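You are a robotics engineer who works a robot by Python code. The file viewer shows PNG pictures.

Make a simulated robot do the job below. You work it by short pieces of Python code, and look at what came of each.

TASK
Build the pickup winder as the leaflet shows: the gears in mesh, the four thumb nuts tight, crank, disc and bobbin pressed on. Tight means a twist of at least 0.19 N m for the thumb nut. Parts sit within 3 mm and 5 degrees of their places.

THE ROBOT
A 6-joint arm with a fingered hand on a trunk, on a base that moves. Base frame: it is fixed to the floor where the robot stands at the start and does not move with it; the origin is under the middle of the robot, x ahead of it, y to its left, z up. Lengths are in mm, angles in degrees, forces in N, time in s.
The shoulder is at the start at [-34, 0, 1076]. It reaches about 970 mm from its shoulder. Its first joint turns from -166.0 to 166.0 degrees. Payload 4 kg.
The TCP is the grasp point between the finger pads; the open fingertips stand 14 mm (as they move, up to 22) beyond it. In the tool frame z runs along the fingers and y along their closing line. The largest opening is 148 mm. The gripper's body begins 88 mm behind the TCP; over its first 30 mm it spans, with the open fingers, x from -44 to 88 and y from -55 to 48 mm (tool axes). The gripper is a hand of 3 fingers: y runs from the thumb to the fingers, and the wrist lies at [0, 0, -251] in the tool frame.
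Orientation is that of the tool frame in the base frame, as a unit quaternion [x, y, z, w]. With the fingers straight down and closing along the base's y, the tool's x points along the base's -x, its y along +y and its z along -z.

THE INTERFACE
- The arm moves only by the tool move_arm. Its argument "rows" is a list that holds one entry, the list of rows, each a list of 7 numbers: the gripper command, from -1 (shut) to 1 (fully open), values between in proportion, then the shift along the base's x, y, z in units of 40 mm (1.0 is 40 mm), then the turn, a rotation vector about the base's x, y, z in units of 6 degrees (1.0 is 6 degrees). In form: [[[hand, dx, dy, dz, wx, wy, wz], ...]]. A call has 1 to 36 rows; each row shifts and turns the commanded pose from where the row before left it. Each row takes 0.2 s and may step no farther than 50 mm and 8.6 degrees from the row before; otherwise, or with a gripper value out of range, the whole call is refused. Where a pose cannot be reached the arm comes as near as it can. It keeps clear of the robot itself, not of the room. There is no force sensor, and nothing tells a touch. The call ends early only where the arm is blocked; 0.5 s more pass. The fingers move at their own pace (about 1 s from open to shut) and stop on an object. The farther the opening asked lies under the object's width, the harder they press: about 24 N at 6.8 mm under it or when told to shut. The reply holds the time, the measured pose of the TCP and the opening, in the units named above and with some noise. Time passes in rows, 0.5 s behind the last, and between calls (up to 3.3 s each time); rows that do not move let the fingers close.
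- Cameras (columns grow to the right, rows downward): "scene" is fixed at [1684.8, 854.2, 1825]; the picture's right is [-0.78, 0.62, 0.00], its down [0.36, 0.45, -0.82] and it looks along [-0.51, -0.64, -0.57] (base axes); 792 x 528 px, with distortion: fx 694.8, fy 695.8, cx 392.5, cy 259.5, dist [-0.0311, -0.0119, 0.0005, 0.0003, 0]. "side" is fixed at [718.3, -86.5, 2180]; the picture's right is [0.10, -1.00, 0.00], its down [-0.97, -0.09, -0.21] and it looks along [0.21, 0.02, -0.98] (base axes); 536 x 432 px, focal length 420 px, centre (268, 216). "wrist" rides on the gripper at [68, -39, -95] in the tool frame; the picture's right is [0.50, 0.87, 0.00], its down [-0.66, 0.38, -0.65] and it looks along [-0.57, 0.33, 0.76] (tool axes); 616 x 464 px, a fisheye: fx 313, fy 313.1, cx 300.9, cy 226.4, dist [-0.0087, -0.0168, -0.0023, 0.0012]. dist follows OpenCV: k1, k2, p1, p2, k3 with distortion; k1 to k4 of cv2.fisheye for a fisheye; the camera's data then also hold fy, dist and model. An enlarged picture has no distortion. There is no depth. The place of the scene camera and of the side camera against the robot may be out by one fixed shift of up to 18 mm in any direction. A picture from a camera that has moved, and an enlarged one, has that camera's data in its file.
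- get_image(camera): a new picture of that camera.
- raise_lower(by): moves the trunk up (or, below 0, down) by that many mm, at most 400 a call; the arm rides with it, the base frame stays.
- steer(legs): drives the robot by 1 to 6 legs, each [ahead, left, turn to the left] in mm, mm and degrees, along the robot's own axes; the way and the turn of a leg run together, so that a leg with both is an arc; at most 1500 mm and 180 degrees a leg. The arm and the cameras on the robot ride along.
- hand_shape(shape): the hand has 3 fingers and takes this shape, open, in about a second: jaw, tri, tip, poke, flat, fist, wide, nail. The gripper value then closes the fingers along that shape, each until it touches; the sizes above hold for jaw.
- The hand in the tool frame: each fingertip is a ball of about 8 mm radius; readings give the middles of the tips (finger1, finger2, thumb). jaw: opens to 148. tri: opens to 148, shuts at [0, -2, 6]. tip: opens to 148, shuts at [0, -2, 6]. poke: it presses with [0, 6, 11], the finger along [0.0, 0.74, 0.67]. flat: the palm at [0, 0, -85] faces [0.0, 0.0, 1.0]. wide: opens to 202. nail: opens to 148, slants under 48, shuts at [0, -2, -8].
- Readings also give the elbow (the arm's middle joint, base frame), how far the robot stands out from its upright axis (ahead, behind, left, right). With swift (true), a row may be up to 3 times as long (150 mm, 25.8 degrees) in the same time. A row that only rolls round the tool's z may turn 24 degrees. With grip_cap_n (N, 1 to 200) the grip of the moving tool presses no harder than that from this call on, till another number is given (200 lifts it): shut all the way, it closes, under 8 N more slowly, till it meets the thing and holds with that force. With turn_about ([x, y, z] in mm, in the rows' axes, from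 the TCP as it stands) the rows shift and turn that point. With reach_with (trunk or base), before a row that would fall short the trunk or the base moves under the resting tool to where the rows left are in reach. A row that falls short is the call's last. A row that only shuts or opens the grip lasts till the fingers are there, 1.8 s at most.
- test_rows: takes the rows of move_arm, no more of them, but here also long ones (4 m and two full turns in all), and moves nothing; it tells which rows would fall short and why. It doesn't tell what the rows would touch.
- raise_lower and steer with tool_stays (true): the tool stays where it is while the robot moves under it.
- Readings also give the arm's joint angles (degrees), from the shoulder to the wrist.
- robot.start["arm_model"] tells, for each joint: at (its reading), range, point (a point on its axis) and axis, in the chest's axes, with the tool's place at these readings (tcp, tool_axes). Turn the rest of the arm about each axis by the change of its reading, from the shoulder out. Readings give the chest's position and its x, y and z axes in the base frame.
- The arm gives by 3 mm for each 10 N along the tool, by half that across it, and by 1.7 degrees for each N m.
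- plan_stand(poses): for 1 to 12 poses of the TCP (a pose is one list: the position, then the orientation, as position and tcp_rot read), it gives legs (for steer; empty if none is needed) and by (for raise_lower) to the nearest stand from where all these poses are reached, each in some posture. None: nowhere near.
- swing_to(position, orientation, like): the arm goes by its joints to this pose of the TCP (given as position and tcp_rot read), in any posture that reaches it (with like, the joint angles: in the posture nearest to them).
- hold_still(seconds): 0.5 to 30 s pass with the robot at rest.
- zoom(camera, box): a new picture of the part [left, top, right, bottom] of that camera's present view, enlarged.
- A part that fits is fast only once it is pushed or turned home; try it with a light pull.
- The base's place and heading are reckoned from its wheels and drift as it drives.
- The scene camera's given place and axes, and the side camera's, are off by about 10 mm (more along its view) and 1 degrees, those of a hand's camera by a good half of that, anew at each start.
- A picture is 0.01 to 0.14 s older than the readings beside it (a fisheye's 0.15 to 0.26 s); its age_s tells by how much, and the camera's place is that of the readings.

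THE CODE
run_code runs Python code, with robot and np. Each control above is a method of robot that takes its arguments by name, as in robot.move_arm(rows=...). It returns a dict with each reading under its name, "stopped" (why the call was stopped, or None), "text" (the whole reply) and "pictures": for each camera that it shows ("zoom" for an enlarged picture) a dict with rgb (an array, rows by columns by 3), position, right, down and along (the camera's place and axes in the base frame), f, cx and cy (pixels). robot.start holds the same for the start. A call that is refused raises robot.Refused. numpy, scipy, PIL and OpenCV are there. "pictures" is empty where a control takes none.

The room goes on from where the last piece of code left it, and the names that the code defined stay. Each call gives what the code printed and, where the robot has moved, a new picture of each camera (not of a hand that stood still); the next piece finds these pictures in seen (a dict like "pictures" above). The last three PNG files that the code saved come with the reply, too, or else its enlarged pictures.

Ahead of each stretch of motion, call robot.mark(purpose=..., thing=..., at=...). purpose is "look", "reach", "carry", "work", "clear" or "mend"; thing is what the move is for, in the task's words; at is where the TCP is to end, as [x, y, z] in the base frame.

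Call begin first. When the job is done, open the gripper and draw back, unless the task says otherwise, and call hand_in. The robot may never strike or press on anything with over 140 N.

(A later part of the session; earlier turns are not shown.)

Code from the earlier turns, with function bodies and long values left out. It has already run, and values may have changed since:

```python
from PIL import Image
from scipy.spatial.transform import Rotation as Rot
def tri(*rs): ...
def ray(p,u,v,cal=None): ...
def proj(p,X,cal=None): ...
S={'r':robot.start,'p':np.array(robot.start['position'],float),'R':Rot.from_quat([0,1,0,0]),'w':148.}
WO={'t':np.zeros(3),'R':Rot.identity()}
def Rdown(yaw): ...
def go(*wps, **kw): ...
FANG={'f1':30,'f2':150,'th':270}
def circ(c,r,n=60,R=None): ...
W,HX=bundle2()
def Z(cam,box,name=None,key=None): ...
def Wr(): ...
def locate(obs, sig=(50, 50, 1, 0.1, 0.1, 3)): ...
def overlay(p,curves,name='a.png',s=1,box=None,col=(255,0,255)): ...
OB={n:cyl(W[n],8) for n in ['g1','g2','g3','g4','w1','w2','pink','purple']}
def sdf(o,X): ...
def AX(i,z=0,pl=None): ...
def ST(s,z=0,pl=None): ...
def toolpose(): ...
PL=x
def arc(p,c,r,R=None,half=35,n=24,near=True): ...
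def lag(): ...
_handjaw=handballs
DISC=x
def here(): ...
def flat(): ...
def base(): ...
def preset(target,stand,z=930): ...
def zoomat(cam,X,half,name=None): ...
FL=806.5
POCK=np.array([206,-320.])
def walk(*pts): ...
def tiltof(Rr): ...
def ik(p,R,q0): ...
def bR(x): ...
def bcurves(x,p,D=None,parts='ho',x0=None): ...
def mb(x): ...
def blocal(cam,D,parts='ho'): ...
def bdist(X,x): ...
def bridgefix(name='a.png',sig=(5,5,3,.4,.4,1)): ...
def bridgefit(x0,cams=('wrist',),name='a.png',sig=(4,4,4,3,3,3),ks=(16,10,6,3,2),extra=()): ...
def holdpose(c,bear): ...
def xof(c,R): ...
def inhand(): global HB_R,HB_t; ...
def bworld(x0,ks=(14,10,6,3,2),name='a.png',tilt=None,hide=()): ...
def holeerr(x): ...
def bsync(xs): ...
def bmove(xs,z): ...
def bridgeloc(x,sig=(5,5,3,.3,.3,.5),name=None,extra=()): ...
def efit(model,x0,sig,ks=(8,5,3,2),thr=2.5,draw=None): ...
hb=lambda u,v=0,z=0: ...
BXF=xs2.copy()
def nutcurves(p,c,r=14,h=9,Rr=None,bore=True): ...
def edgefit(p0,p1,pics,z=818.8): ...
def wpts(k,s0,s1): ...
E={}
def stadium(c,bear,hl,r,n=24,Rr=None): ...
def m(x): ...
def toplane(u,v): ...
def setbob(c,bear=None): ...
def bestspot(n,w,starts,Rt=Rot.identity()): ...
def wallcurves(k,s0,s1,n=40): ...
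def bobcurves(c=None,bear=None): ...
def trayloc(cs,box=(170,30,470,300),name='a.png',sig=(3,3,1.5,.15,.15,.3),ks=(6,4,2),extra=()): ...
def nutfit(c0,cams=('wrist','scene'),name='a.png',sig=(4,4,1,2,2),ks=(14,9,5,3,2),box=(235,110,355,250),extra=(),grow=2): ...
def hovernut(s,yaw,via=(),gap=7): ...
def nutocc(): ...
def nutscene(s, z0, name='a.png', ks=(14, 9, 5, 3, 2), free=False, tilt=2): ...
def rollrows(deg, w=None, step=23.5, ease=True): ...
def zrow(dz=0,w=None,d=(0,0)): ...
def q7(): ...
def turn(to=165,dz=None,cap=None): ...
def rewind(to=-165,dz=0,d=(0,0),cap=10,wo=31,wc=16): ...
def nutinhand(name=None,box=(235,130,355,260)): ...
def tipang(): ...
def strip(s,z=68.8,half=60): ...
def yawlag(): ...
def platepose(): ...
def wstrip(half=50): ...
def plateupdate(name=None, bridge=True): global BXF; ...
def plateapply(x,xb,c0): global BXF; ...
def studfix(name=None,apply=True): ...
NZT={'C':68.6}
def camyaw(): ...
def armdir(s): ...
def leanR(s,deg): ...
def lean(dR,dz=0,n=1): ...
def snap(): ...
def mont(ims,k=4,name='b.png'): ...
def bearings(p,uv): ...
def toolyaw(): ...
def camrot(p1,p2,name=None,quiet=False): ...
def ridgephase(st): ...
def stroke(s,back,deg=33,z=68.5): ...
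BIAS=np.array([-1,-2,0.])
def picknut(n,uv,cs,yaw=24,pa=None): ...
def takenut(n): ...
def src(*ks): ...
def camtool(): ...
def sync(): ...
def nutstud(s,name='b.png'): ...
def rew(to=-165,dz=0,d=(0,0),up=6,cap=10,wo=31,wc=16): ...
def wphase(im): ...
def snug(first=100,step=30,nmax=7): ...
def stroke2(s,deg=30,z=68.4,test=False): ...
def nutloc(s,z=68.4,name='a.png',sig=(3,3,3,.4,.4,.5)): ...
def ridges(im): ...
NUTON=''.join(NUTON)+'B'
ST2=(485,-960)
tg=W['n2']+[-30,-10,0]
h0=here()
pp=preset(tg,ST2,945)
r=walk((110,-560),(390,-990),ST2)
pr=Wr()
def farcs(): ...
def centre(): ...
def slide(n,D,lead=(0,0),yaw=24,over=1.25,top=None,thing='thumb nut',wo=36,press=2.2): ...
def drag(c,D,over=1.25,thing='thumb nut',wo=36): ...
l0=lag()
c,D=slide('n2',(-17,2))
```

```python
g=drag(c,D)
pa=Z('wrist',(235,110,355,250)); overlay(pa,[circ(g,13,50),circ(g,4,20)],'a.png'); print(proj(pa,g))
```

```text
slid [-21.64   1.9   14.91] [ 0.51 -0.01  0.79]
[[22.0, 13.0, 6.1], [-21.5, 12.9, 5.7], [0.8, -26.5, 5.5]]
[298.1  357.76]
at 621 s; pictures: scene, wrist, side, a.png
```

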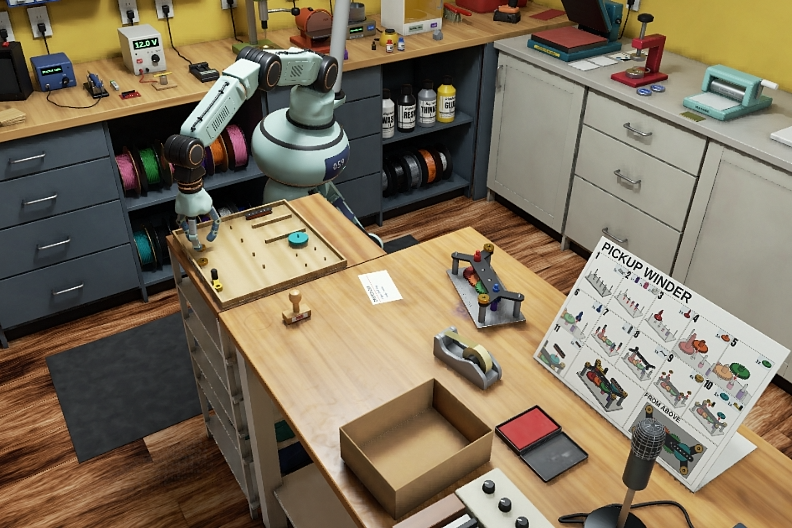

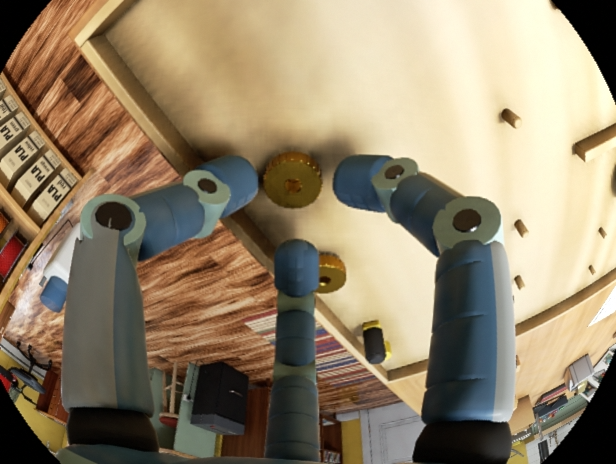

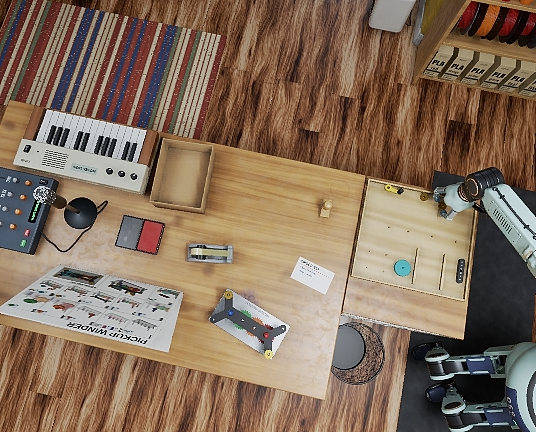

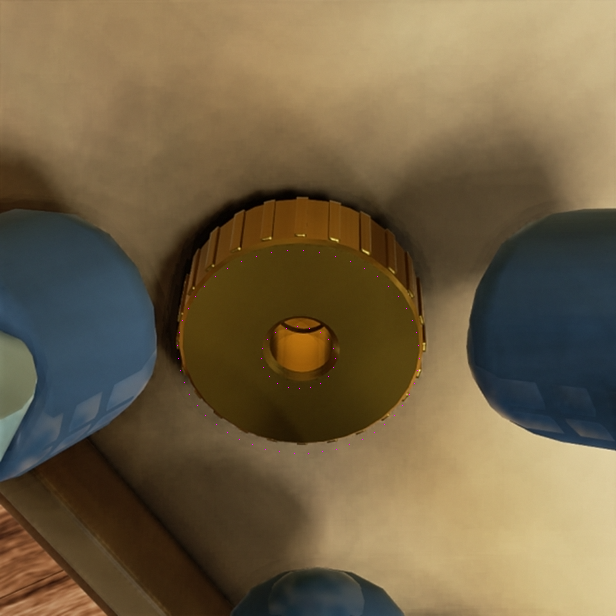

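```python
for k in('pegR','pegO','pegB'): OB.pop(k,None)
cs=farcs(); cs=cs[:4]+[circ(W['n1'],13,40),circ(np.array([885.4,-528.5,824]),27,50)]
xn=picknut('n2',(302,347),cs,pa=pa)
```

```text
reloc [ 0.39  0.76 -0.75 -0.    0.01  0.03] inl 144/166 med 0.30 | WO rot [-0.    0.01 -0.82] tcp world [1106.5  -653.19  843.44] odom [1103.6, -635.0, 843.2]
nut [1108.51 -656.37  819.     -0.04   -0.  ] inl 98/166 med 0.65 tool [-0.55 -3.76 24.43]
[-0.31  2.15 22.13] (np.float64(6.7), 'wF')
at 621 s; pictures: c.png
```

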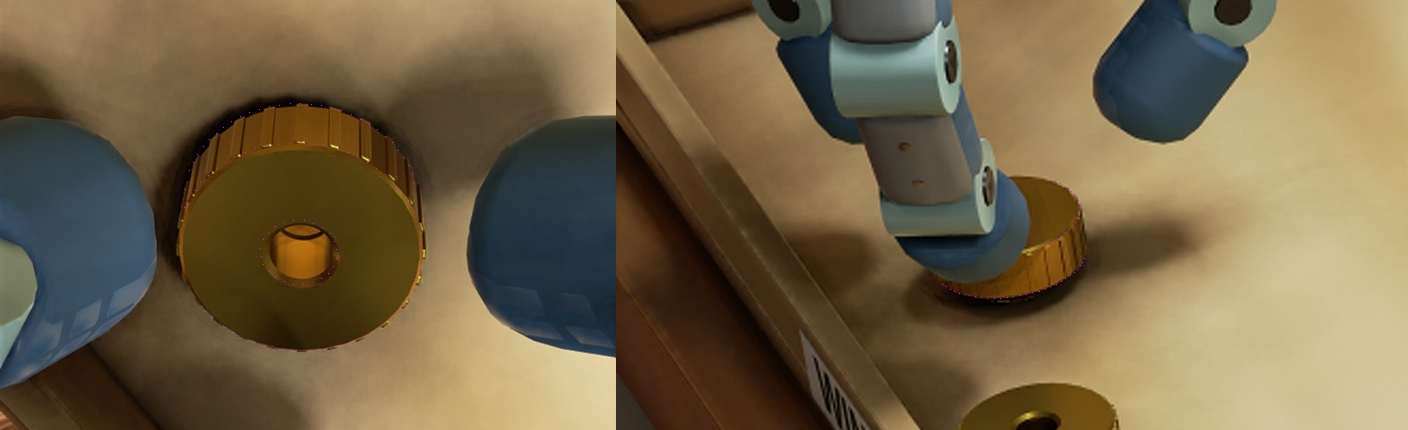

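```python
r=takenut('n2'); print(tipang())
```

```text
[ 0.3  -0.47  2.88] 0.5930273542243185 [-0.02  0.73 -0.78]
t 623.2 pos [1104.3, -638.4, 822.5] cmd [1104.42 -639.13  823.48] rot err [ 0.75  0.87 -0.23] yaw 24.60 w 23.8 stopped None
  tips [[15.8, 8.0, 4.4], [-14.6, 7.9, 5.0], [0.6, -19.1, 5.0]] q [83.2, 65.4, 0.0, 49.2, 10.8, 64.5, -89.7] base [494.4, -948.7, 112.5]
t 624.3 pos [1104.1, -638.6, 842.2] cmd [1104.42 -639.13  844.48] rot err [ 0.77  0.76 -0.23] yaw 24.60 w 23.8 stopped None
  tips [[15.8, 8.0, 4.4], [-14.6, 7.9, 5.0], [0.6, -19.1, 5.0]] q [83.5, 63.8, 0.0, 49.1, 10.7, 66.2, -89.7] base [494.4, -948.7, 112.5]
(array([-3.1,  1.6,  1.8]), np.float64(0.1), np.float64(17.8))
at 624 s; pictures: scene, wrist, side, b.png
```

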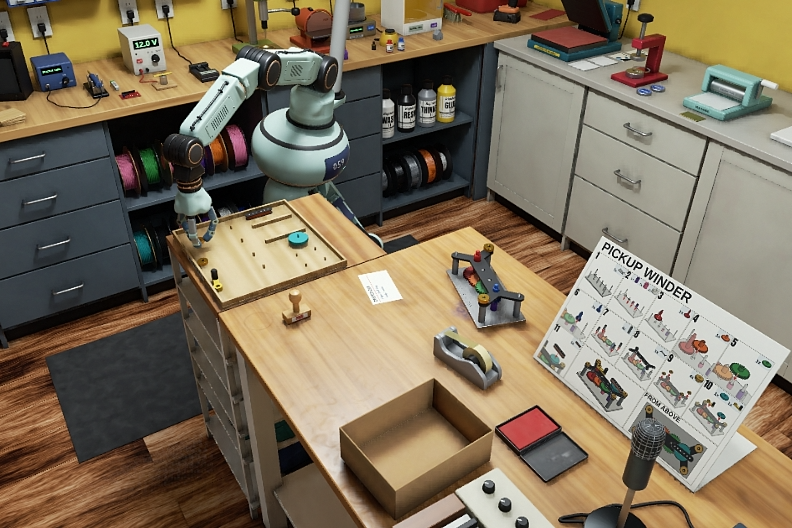

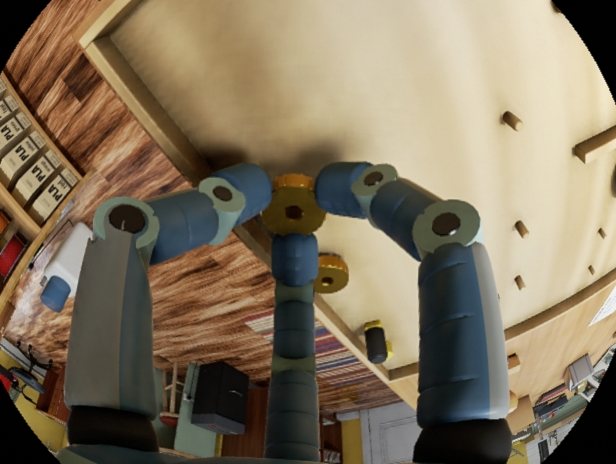

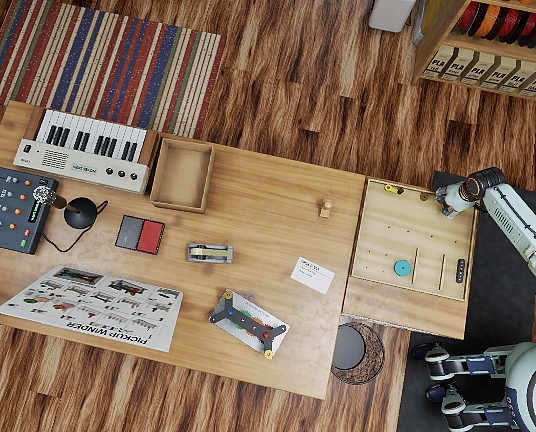

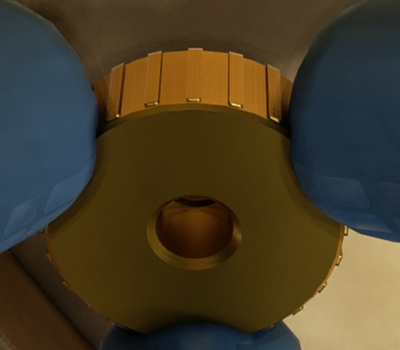

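```python
u=plateupdate(); x=studfix(apply=False)
ps=zoomat('scene',np.array([620,150,900.]),130,'a.png'); pd=zoomat('side',np.array([650,130,860.]),70,'b.png')
Z('wrist',(330,290,420,380),'c.png')
for s in 'BC': nutscene(s,68.3,None)
```

```text
plate [-0.14  0.41 -0.01] inl 191/354 med 0.58 bridge [ 0.    0.19 -0.11] inl 601/640 med 0.29
studs [-0.    0.08 -0.04] inl 300/536 med 0.68
nut B top 68.32 [-0.14  0.13] [ 0.1 -0. ] inl 125/160 med 0.44
nut C top 68.23 [ 0.02 -0.05] [-0.  -0.3] inl 109/160 med 0.47
at 624 s; pictures: a.png, b.png, c.png
```

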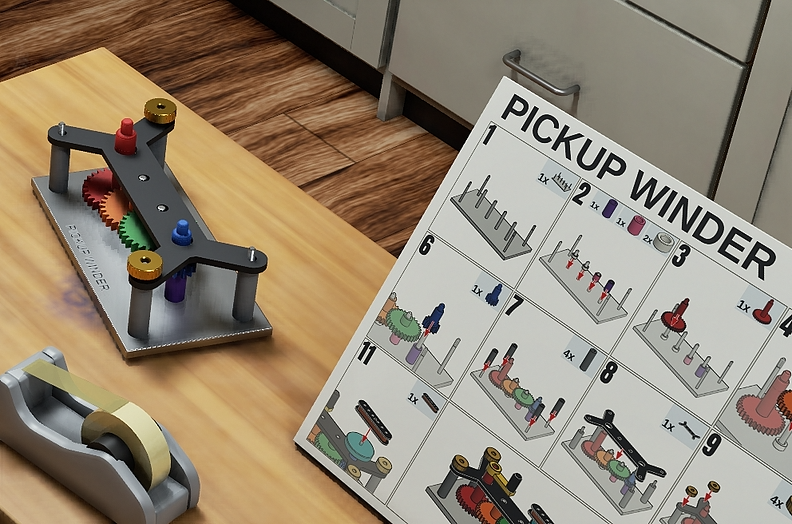

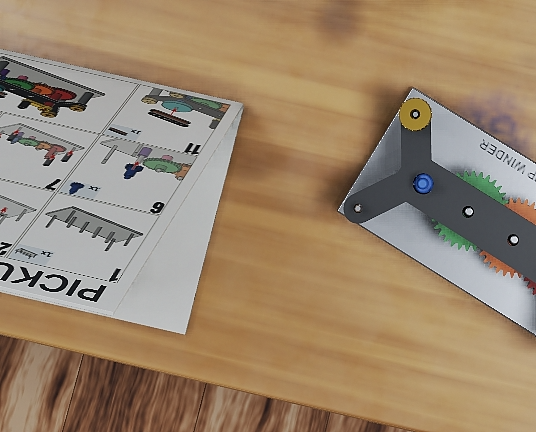

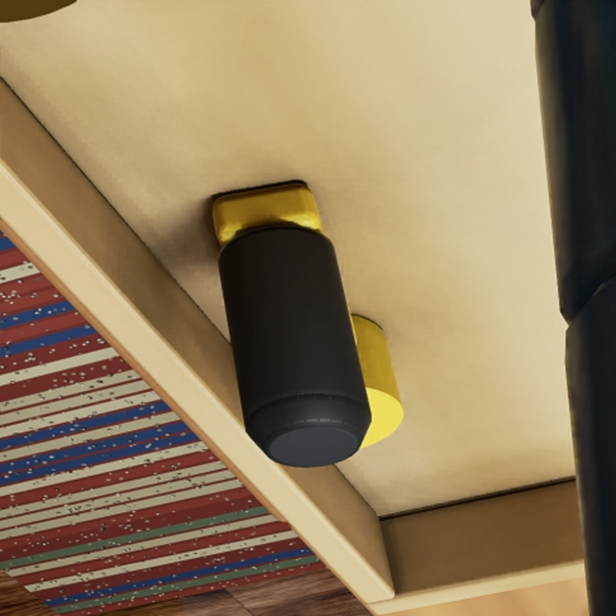

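```python
LB,e1=tri(ray(ps,296,438),ray(pd,243,104)); LT,e2=tri(ray(ps,503,76),ray(pd,112,316)); print(LB,e1,LT,e2,ST('D',0))
for k in np.linspace(0,1,9):
    X=LB*(1-k)+LT*k; print(X.round(0),np.linalg.norm(X[:2]-ST('D',0)[:2]).round(0),np.linalg.norm(X[:2]-AX(4,0)[:2]).round(0))
```

```text
[735.24 172.52 808.36] [0.5795014588974936, 0.5795014588976101] [ 585.77  187.81 1064.78] [1.2106394268388545, 1.210639426838904] [663.37  55.57 811.84]
[735. 173. 808.] 137.0 173.0
[717. 174. 840.] 130.0 171.0
[698. 176. 872.] 126.0 170.0
[679. 178. 905.] 124.0 172.0
[661. 180. 937.] 125.0 176.0
[642. 182. 969.] 128.0 182.0
[ 623.  184. 1001.] 135.0 189.0
[ 604.  186. 1033.] 143.0 198.0
[ 586.  188. 1065.] 153.0 208.0
at 624 s; pictures: none, as the robot has not moved
```

```python
tD=ST('D',85)
robot.mark(purpose='carry',thing='thumb nut',at=[float(v) for v in tD])
pp=preset(tD+[-15,-15,0],POCK,945); h0=here(); print(pp)
r=go(dict(p=[h0[0]-20,h0[1]+5,900],yaw=32),dict(p=pp,yaw=105),quiet=True); print(r['width'],r['joint angles'])
r=walk((385,-985),(105,-560),POCK)
print(here(),toolyaw())
pr=Wr(); overlay(pr,bcurves(BXF,pr,parts='o')+[circ(ST(s,PL[10]),2,12) for s in 'AD'],'a.png',2)
```

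```text
[np.float64(935.2324994862538), np.float64(-597.5354171345224), 945]
23.7 [71.8, 36.5, 0.0, 81.1, 10.6, 60.8, -160.2]
t 633.2 pos [635.4, 48.1, 944.0] cmd [635.4  48.1 944. ] rot err [0. 0. 0.] yaw 105.53 w 16.9 stopped None
  tips [[14.0, 8.4, 5.7], [-14.0, 9.2, 5.7], [0.1, -15.5, 6.8]] q [71.7, 36.6, 0.0, 81.1, 10.3, 60.7, -159.8] base [198.0, -311.2, 112.4]
  chest [220.3, -372.5, 1080.2] out [260.0, 302.0, 359.0, 606.0]
base (array([ 205.65, -316.42]), np.float64(111.57701765846183))
[648.16  36.56 944.24] 104.7078413412996
at 633 s; pictures: scene, wrist, side, a.png
```

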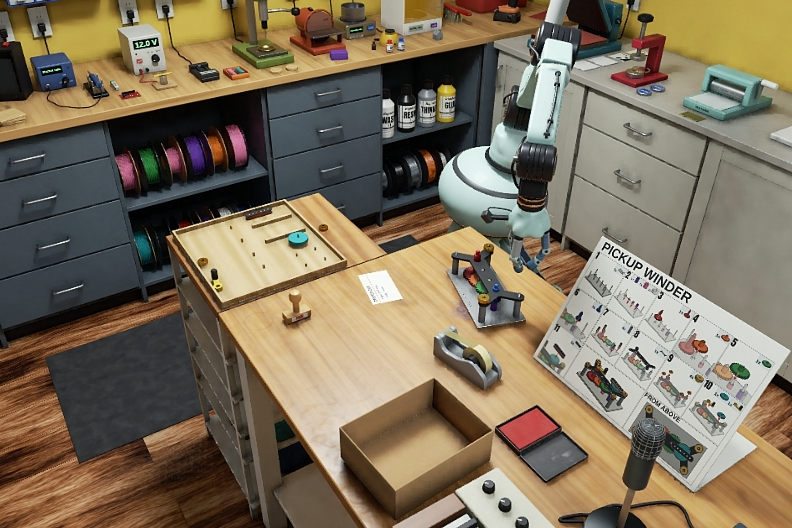

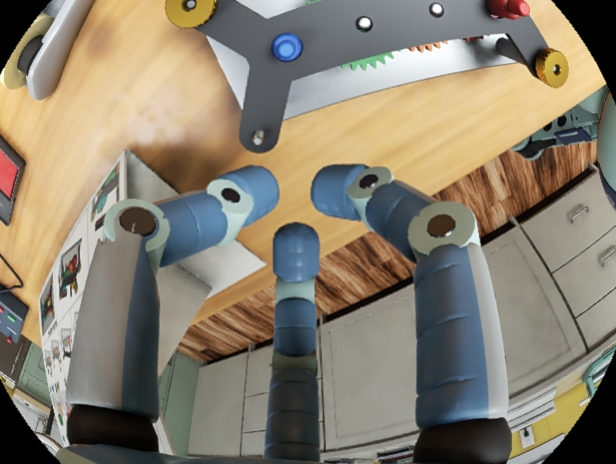

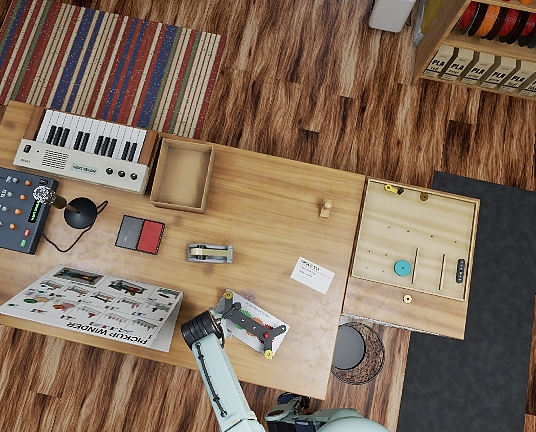

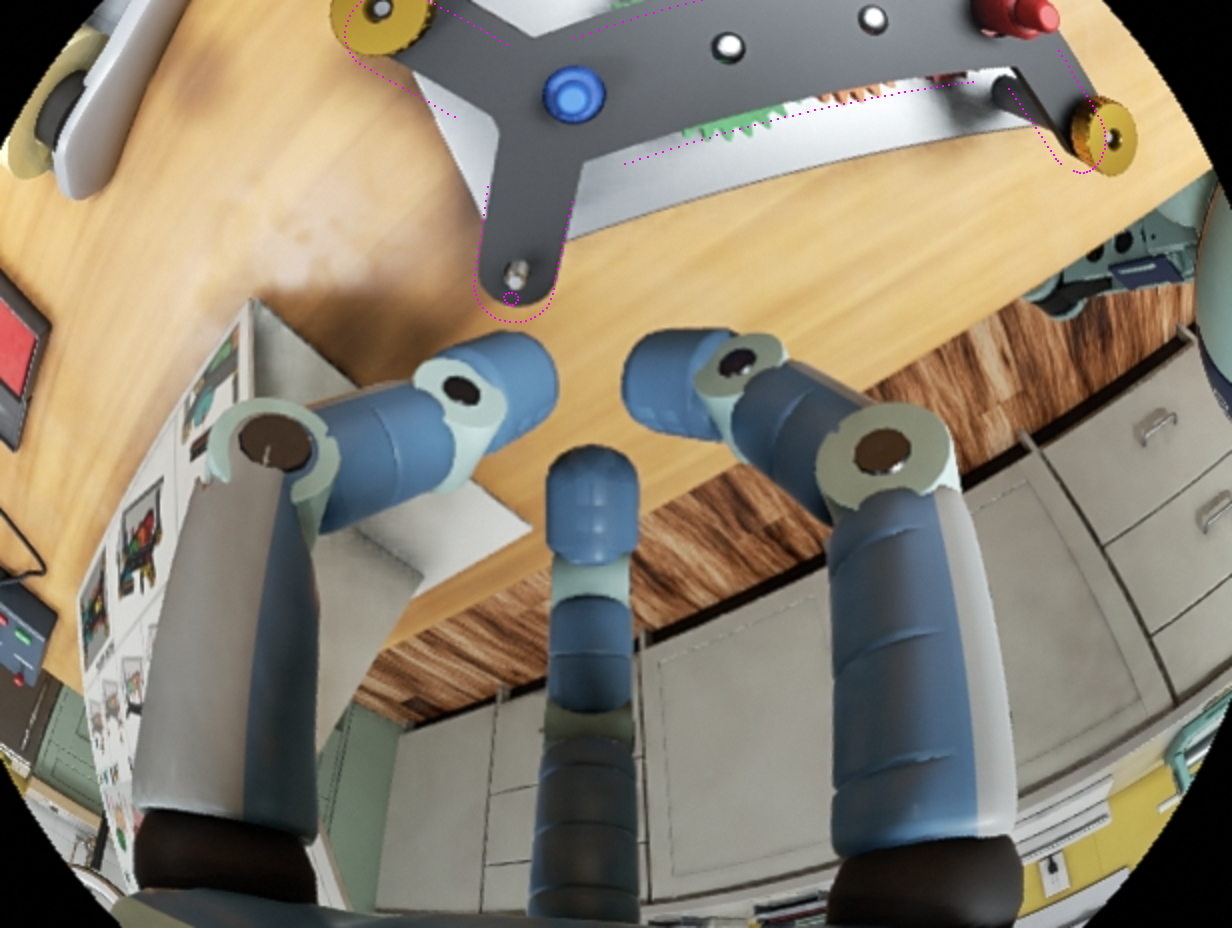

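```python
X,e=tri(ray(seen['scene'],323,228),ray(seen['side'],407,298)); print(X,e)
ps=zoomat('scene',X,13,'a.png'); pd=zoomat('side',X,10,'b.png'); zoomat('scene',X+[60,0,0],55,'c.png')
pr=Wr(); locate([(pr,ST('D',PL[10]),(257,140.5)),(pr,AX(2,PL[9]),(437,9.5)),(pr,AX(3,PL[9]),(365,23)),(pr,ST('B',68.3),(558,69))],sig=(20,20,1.5,.15,.15,2)); flat()
bridgeloc(BXF,sig=(4,4,2,.15,.15,.5),extra=[[*ST(k,63),14.5] for k in NUTON]); print(base())
```

```text
[ 791.19 -550.23  806.71] [0.5882957903835312, 0.588295790383268]
corr [-2.13  5.08 -0.94  0.03 -0.02  0.33] res [[0.6, 0.4], [0.0, -0.8], [-0.1, -0.4], [-1.2, 0.8]]
reloc [-0.04 -0.12  0.18  0.03  0.02  0.02] inl 366/401 med 0.17 | WO rot [ 0.03  0.02 -0.47] tcp world [646.    41.52 943.48] odom [635.4, 48.1, 944.0]
(array([ 205.66, -314.18]), np.float64(111.92912328403762))
at 633 s; pictures: a.png, b.png, c.png
```

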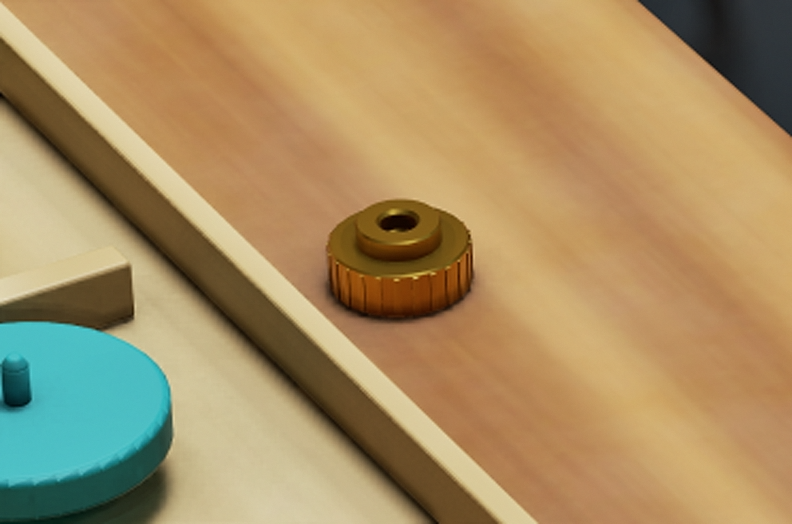

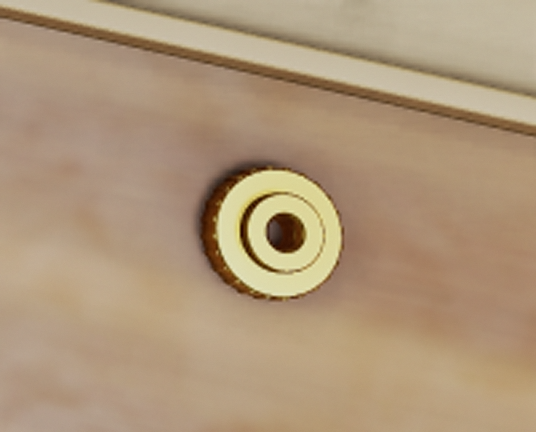

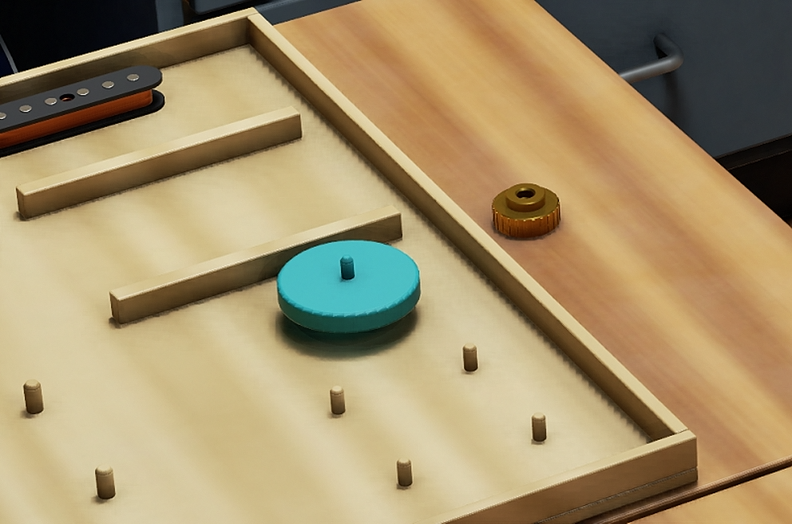

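```python
def upcurves(p,c):
    return [circ(c+[0,0,8.3],12.9,70),circ(c+[0,0,12.4],7.3,40),circ(c+[0,0,12.4],3.9,24),arc(p,c+[0,0,0.3],13.05,None,70,30)]
c0=np.array([791.2,-550.2,801.]); occ=lambda c:[[*(c+[0,0,9]),7.0]]
def mup(x): return [(p,C) for p in(ps,pd) for C in upcurves(p,np.array(x))]
Xc,e=tri(ray(ps,398,220),ray(pd,286,232)); print(Xc,e)
x,q=efit(mup,Xc-[0,0,12.4],[2,2,2],ks=(8,5,3,2)); print(x,q); NU=x.copy()
Image.fromarray(np.hstack([np.array(overlay(p,upcurves(p,x),None))[:430] for p in(ps,pd)])).save('a.png')
print(OB['wN'],OB['wL'],OB['d1'],OB['d2'],list(E.keys()))
Z('scene',(650,350,750,440),'b.png'); Z('scene',(570,350,640,415),'c.png')
```

```text
[ 788.44 -552.1   813.58] [0.05091810514788081, 0.05091810514742371]
[ 788.61 -551.72  801.18] inl 173/328 med 0.68
('box', array([ 822.73, -550.32]), array([0.12, 0.99]), np.float64(187.20495523481065), 3.0, 819.6) ('box', array([1009.59, -386.06]), array([ 0.99, -0.11]), np.float64(169.15790718404273), 2.7, 819.1999999999999) ('box', array([ 897.6 , -573.18]), array([ 0.99, -0.11]), np.float64(59.602557228033554), 5.2, 819.1999999999999) ('box', array([ 886.6 , -662.75]), array([ 0.99, -0.11]), np.float64(59.404300147583285), np.float64(3.786104767503708), 819.6) ['wF', 'wN', 'wR', 'd2']
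at 633 s; pictures: a.png, b.png, c.png
```

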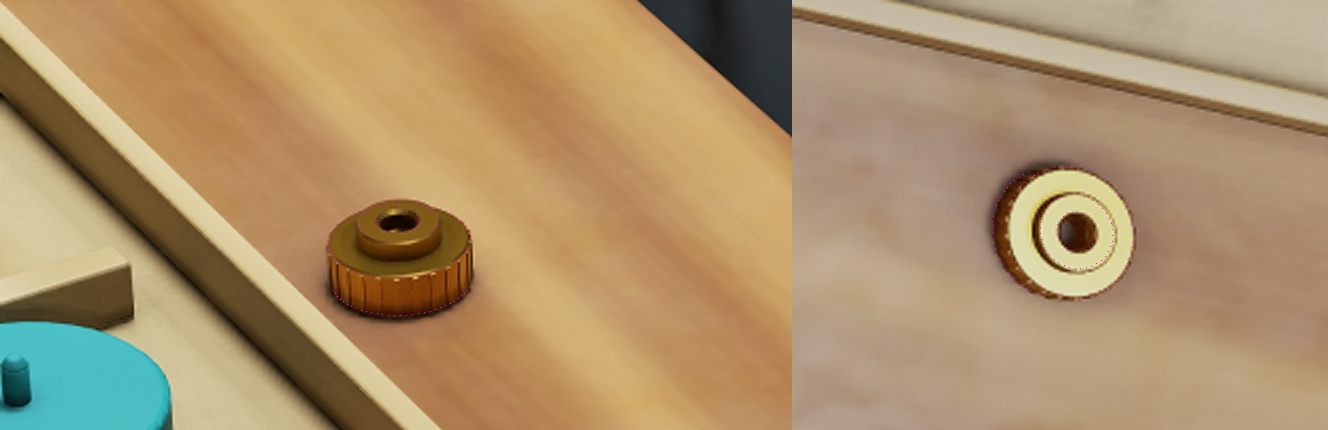

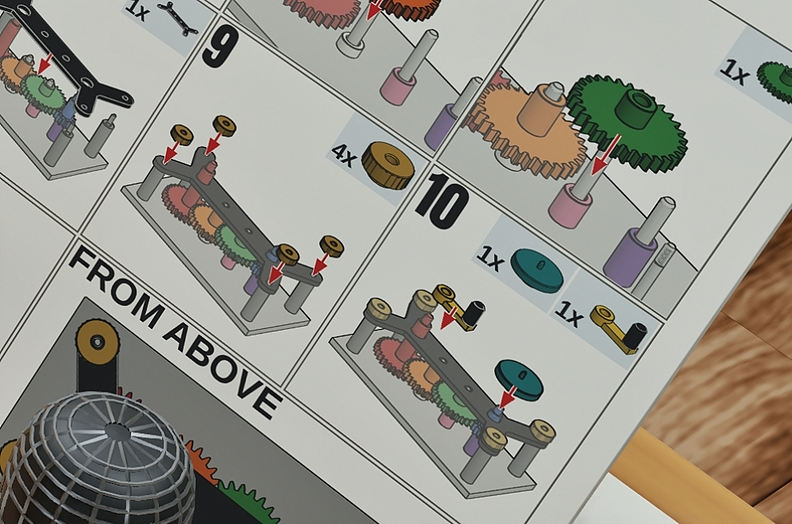

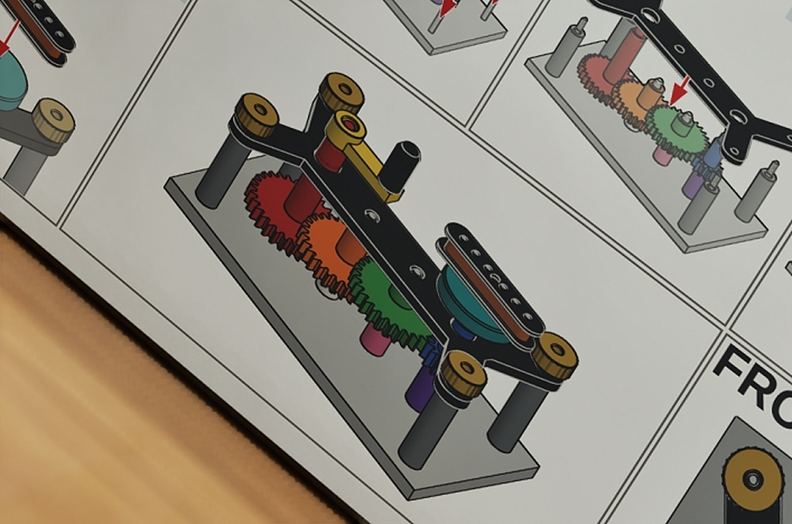

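```python
print([ (k,E[k][0],E[k][1],E[k][2]) for k in E])
def fatballs(w):
    # hand model with the knuckles' width added
    B=_handjaw(w); r=w/2+8; t=(r-21.6)/(82-21.6); ex=[]
    for f,a in FANG.items():
        J=(np.array([[56,-39],[33.4,-13.5]])*(1-t)+t*np.array([[70.5,-45.7],[81.9,-14.2]])) if f=='th' else (np.array([[52.7,-42],[38.7,-9.8]])*(1-t)+t*np.array([[67.6,-47.6],[79.1,-15.4]]))
        e=np.array([np.cos(np.radians(a)),np.sin(np.radians(a))]); n=np.array([-e[1],e[0]])
        for (rr,z),rad in zip(J,(10.5,8.7)):
            for sg in(-1,1):
                for ph in np.linspace(0,6.283,12,endpoint=False): ex.append([*((rr+rad*np.cos(ph))*e+sg*10*n),z+rad*np.sin(ph),.5])
    pal=[[x,y,z,1] for z in(-88,-110,-136) for x,y in [(44*np.cos(a),(48 if np.sin(a)>0 else 55)*np.sin(a)) for a in np.linspace(0,6.283,16,endpoint=False)]]
    return np.vstack([B,ex,pal,[[68,-39,-95,22],[68,-39,-120,22]]])
def fclear(p,R,w,obs,up=(0,),floor=None):
    B=fatballs(w); X=np.asarray(p)+R.apply(B[:,:3]); X=X[None]+np.array([[0,0,u] for u in up])[:,None,:]
    d={k:round(float((sdf(o,X)-B[:,3]).min()),1) for k,o in obs.items()}
    if floor: d['floor']=round(float((X[...,2]-B[:,3]).min()-floor),1)
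    return dict(sorted(d.items(),key=lambda kv:kv[1])[:4])
nw=np.array([-0.993,0.118,0])
for off in(0,2,3):
    for w in(32,34): print(off,w,fclear(NU+nw*off+[0,0,15.4],Rdown(23.5),w,OB,up=(0,5,10),floor=801.2))
d2=OB['d2']; ed=np.array([*d2[2],0]); nd=np.array([-ed[1],ed[0],0]); print(np.degrees(np.arctan2(ed[1],ed[0])))
def leanpose(x,th,zf=15.0,drop=None,gap=0.3):
    F=np.array([*d2[1],FL])+ed*(x-d2[1][0])/ed[0]+nd*E['d2'][2]; H=E['d2'][0][2]-FL
    R=Rot.from_rotvec(-np.radians(th)*ed)*Rdown(np.degrees(np.arctan2(ed[1],ed[0])))
    B=fatballs(26); low=(R.apply(B[:,:3])[:,2]-B[:,3]).min(); P0=R.apply([0,13,zf]); dr=P0[2]-low+0.5 if drop is None else drop
    s=(H-dr)/np.tan(np.radians(th))+gap; return F+nd*s+[0,0,dr]-P0,R,dr,F
for th in(45,50,53,58):
    p,R,dr,F=leanpose(868,th); q,er=ik(p,R,[20,50,0,60,50,60,-110]); print(th,p,R.apply([0,0,1]),'drop %.1f'%dr,fclear(p,R,26,OB,floor=FL),fclear(p,R,34,OB,floor=FL),q.round(0),round(er,2))
print(ik(NU+[0,0,15.4],Rdown(23.5),[20,50,0,60,10,60,-130]),ik(F+nd*38+[0,0,15.4],Rdown(23.5),[20,50,0,60,10,60,-130]),ik(F-nd*24+[0,0,28],Rdown(-6.5),[20,50,0,60,10,60,-130]))
print([j['range'] for j in robot.start['arm_model']['joints']] if 'joints' in robot.start['arm_model'] else robot.start['arm_model'])
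```

```text
[('wF', array([1156.22, -569.  ,  819.69]), array([1142.97, -683.23,  819.69]), np.float64(2.7650781776712914)), ('wN', array([ 802.6 , -724.16,  819.52]), array([ 808.92, -669.52,  819.52]), np.float64(2.833475504185828)), ('wR', array([ 947.6 , -750.03,  820.2 ]), array([ 808.52, -733.98,  820.2 ]), np.float64(2.8257247923806705)), ('d2', array([ 836.94, -657.  ,  818.24]), array([ 941.25, -669.07,  818.24]), np.float64(3.786104767503708))]
0 32 {'wN': -0.7, 'floor': 0.3, 'd1': 26.9, 'disc': 32.6}
0 34 {'wN': -0.9, 'floor': 0.3, 'd1': 26.8, 'disc': 32.4}
2 32 {'floor': 0.3, 'wN': 1.3, 'd1': 28.6, 'disc': 34.6}
2 34 {'floor': 0.3, 'wN': 1.0, 'd1': 28.6, 'disc': 34.3}
3 32 {'floor': 0.3, 'wN': 2.3, 'd1': 29.5, 'disc': 35.6}
3 34 {'floor': 0.3, 'wN': 2.0, 'd1': 29.5, 'disc': 35.3}
-6.6008153771546905
45 [ 869.63 -646.54  829.39] [-0.08 -0.7  -0.71] drop 3.1 {'floor': 0.5, 'd2': 5.1, 'wN': 9.5, 'd1': 16.7} {'floor': -0.8, 'd2': 6.6, 'wN': 7.7, 'd1': 16.2} [121.  78.   0.  48. -42.  64. -72.] 0.0
50 [ 869.61 -646.72  829.81] [-0.09 -0.76 -0.64] drop 3.7 {'floor': 0.5, 'd2': 3.9, 'wN': 6.7, 'd1': 13.9} {'floor': -0.9, 'd2': 5.2, 'wN': 5.9, 'd1': 13.4} [120.  79.   0.  48. -47.  66. -68.] 0.0
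53 [ 869.6  -646.77  830.12] [-0.09 -0.79 -0.6 ] drop 4.2 {'floor': 0.5, 'd2': 3.2, 'wN': 5.7, 'd1': 11.9} {'floor': -0.9, 'd2': 4.4, 'wN': 5.0, 'd1': 11.4} [119.  80.   0.  47. -50.  67. -66.] 0.0
58 [ 869.53 -647.36  831.76] [-0.1  -0.84 -0.53] drop 6.3 {'floor': 0.5, 'd2': 1.5, 'wN': 4.6, 'd1': 11.0} {'floor': -0.4, 'd2': 2.6, 'wN': 3.7, 'd1': 10.4} [118.  82.   0.  46. -54.  70. -63.] 0.0
(array([ 131.  ,   59.7 ,    0.  ,   78.1 ,    9.58,   48.92, -139.31]), np.float64(4.547473508864641e-13)) (array([ 133.92,   80.26,    0.  ,   34.6 ,    7.24,   71.96, -138.15]), np.float64(3.410605131648481e-13)) (array([ 138.72,   90.61,    0.  ,   12.09,    6.33,   83.79, -111.3 ]), np.float64(2.4140587548377663))
{'at': [72.85, 5.33, 0.0, 98.4, 9.58, 73.61, -165.3], 'range': [[-164.0, 164.0], [-84.0, 118.0], [0.0, 0.0], [2.0, 147.0], [-164.0, 164.0], [-115.0, 115.0], [-172.0, 172.0]], 'point': [[30.0, 0.0, -167.5], [30.0, 0.0, 0.0], [33.1, -10.0, 111.8], [51.4, -69.4, 369.2], [85.8, -180.7, 379.9], [153.1, -398.8, 324.2], [164.8, -398.8, 255.1]], 'axis': [[0.0, 0.0, -1.0], [0.9555, 0.295, 0.0], [0.0, 0.0, 0.0], [0.9555, 0.295, 0.0], [0.2865, -0.9282, -0.2373], [0.9538, 0.2531, 0.1616], [0.1671, -0.0002, -0.9859]], 'slides': [False, False, False, False, False, False, False], 'tcp': [195.0, -398.9, 77.0], 'tool_axes': [[-0.9859, 0.0006, -0.1671], [0.0006, 1.0, -0.0001], [0.1671, -0.0002, -0.9859]]}
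at 633 s; pictures: none, as the robot has not moved
```

```python
robot.mark(purpose='mend',thing='thumb nut',at=[float(v) for v in NU+[0,0,15.4]])
R=Rdown(23.5); tg=NU+nw*2.5+[0,0,15.4]-R.apply(BIAS)
r=go(dict(p=[tg[0]-25,tg[1]+70,930],yaw=30,w=33),dict(p=tg+[0,0,50],R=R),dict(p=tg+[0,0,30],n=2),dict(n=3),quiet=True); print(r['joint angles'],r['width'],lag())
def nearcs(): return wallcurves('wN',-OB['wN'][3]+3,OB['wN'][3]-3,110)+wallcurves('d2',-50,50,40)+[circ(np.array([885.4,-528.5,824]),27,50)]
pr=Wr(); overlay(pr,nearcs()+upcurves(pr,NU),'a.png',2)
```

```text
[131.3, 56.7, 0.0, 78.7, 9.6, 52.2, -139.5] 32.7 [1.02 3.15 0.3 ]
at 638 s; pictures: scene, wrist, side, a.png
```

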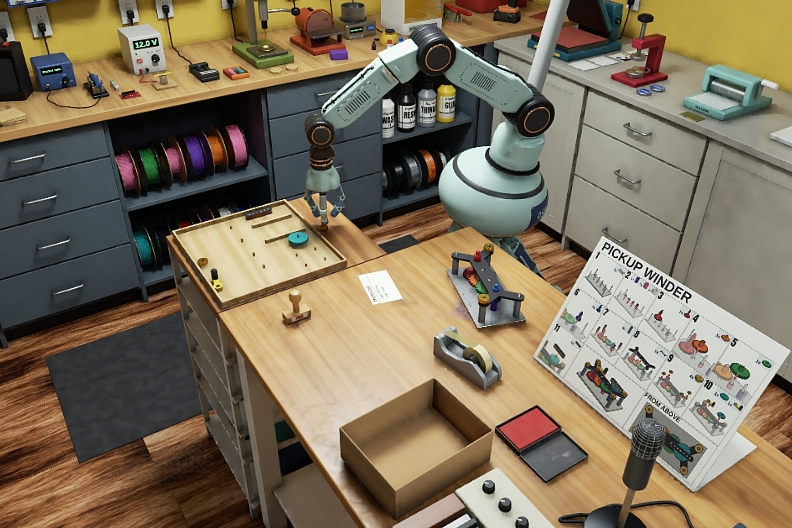

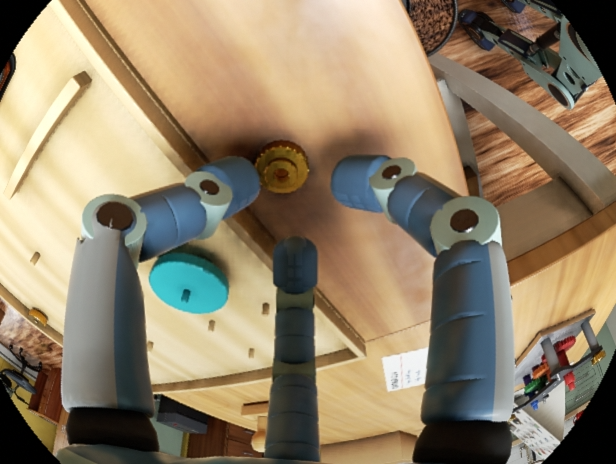

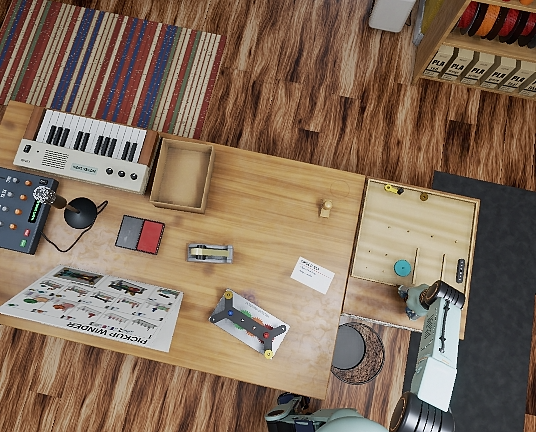

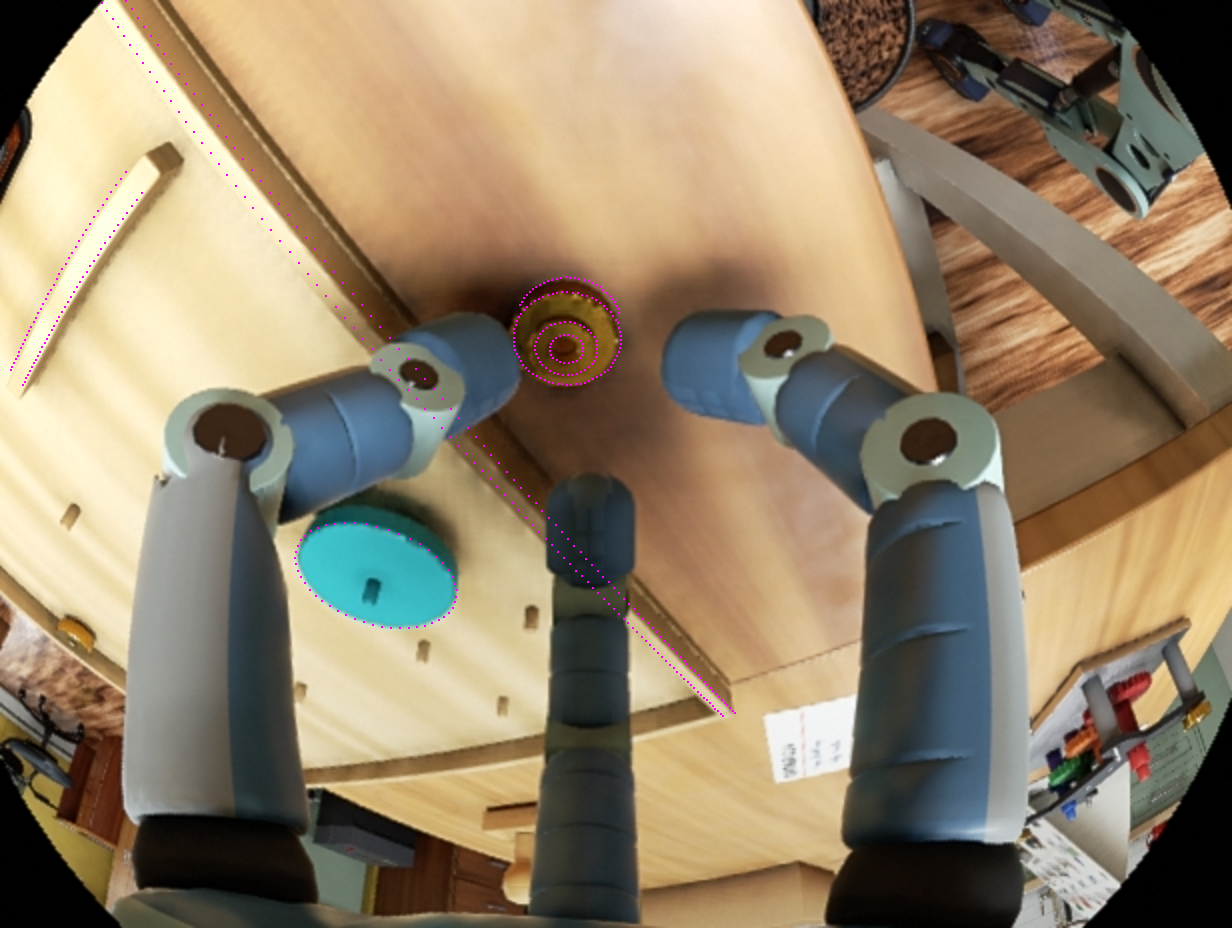

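```python
pr=Wr(); pa=trayloc(nearcs()+upcurves(pr,NU),box=(180,90,380,270),sig=(2,2,2,.2,.2,.3),ks=(8,5,3,2))
print(centre()-NU, tiltof(camtool()[1]*Rdown(0).inv()), tiltof(WO['R']*S['R']*Rdown(0).inv()))
Z('wrist',(20,50,130,160),'b.png')
```

```text
reloc [-1.65  0.09  0.19 -0.37 -0.27 -0.38] inl 378/560 med 0.55 | WO rot [-0.37 -0.27 -0.85] tcp world [ 783.81 -546.76  847.07] odom [779.7, -539.1, 847.4]
[-5.37  5.13 44.52] [0.89 0.59] [-0. -0.]
at 638 s; pictures: a.png, b.png
```

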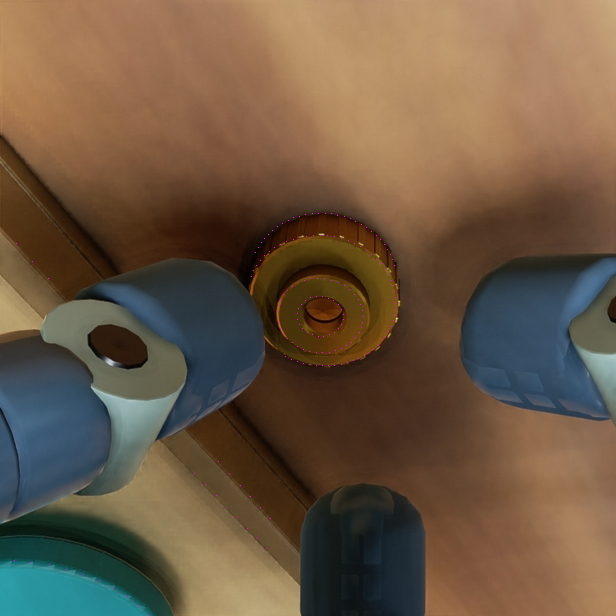

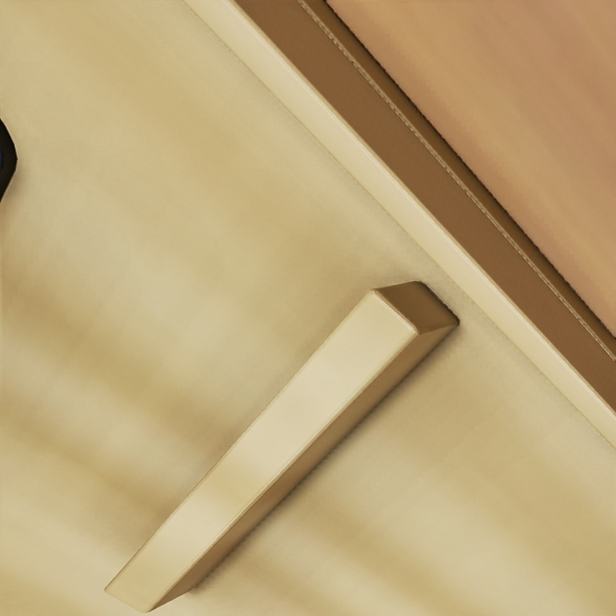

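```python
d=NU+nw*2.5+[0,0,15.4]-centre(); print(d)
r=go(dict(d=[d[0],d[1],-12],n=2),dict(d=[0,0,d[2]+12+4],n=2),dict(n=3),quiet=True); print(lag())
pr=Wr(); pa=trayloc(nearcs()[:2]+nearcs()[4:]+upcurves(pr,NU),box=(200,110,380,270),sig=(2,2,2,.3,.3,.3),ks=(8,5,3,2))
print(centre()-NU); zoomat('scene',NU+[0,0,12],14,'b.png')
```

```text
[  2.89  -4.84 -29.12]
[-0.64  2.75  0.83]
reloc [ 1.47  0.93 -1.45  0.15 -0.47  0.53] inl 294/458 med 0.50 | WO rot [ 0.16 -0.47 -0.32] tcp world [ 786.51 -551.04  821.03] odom [781.0, -544.3, 822.8]
[-0.94  0.06 17.79]
at 639 s; pictures: scene, wrist, side, a.png, b.png
```

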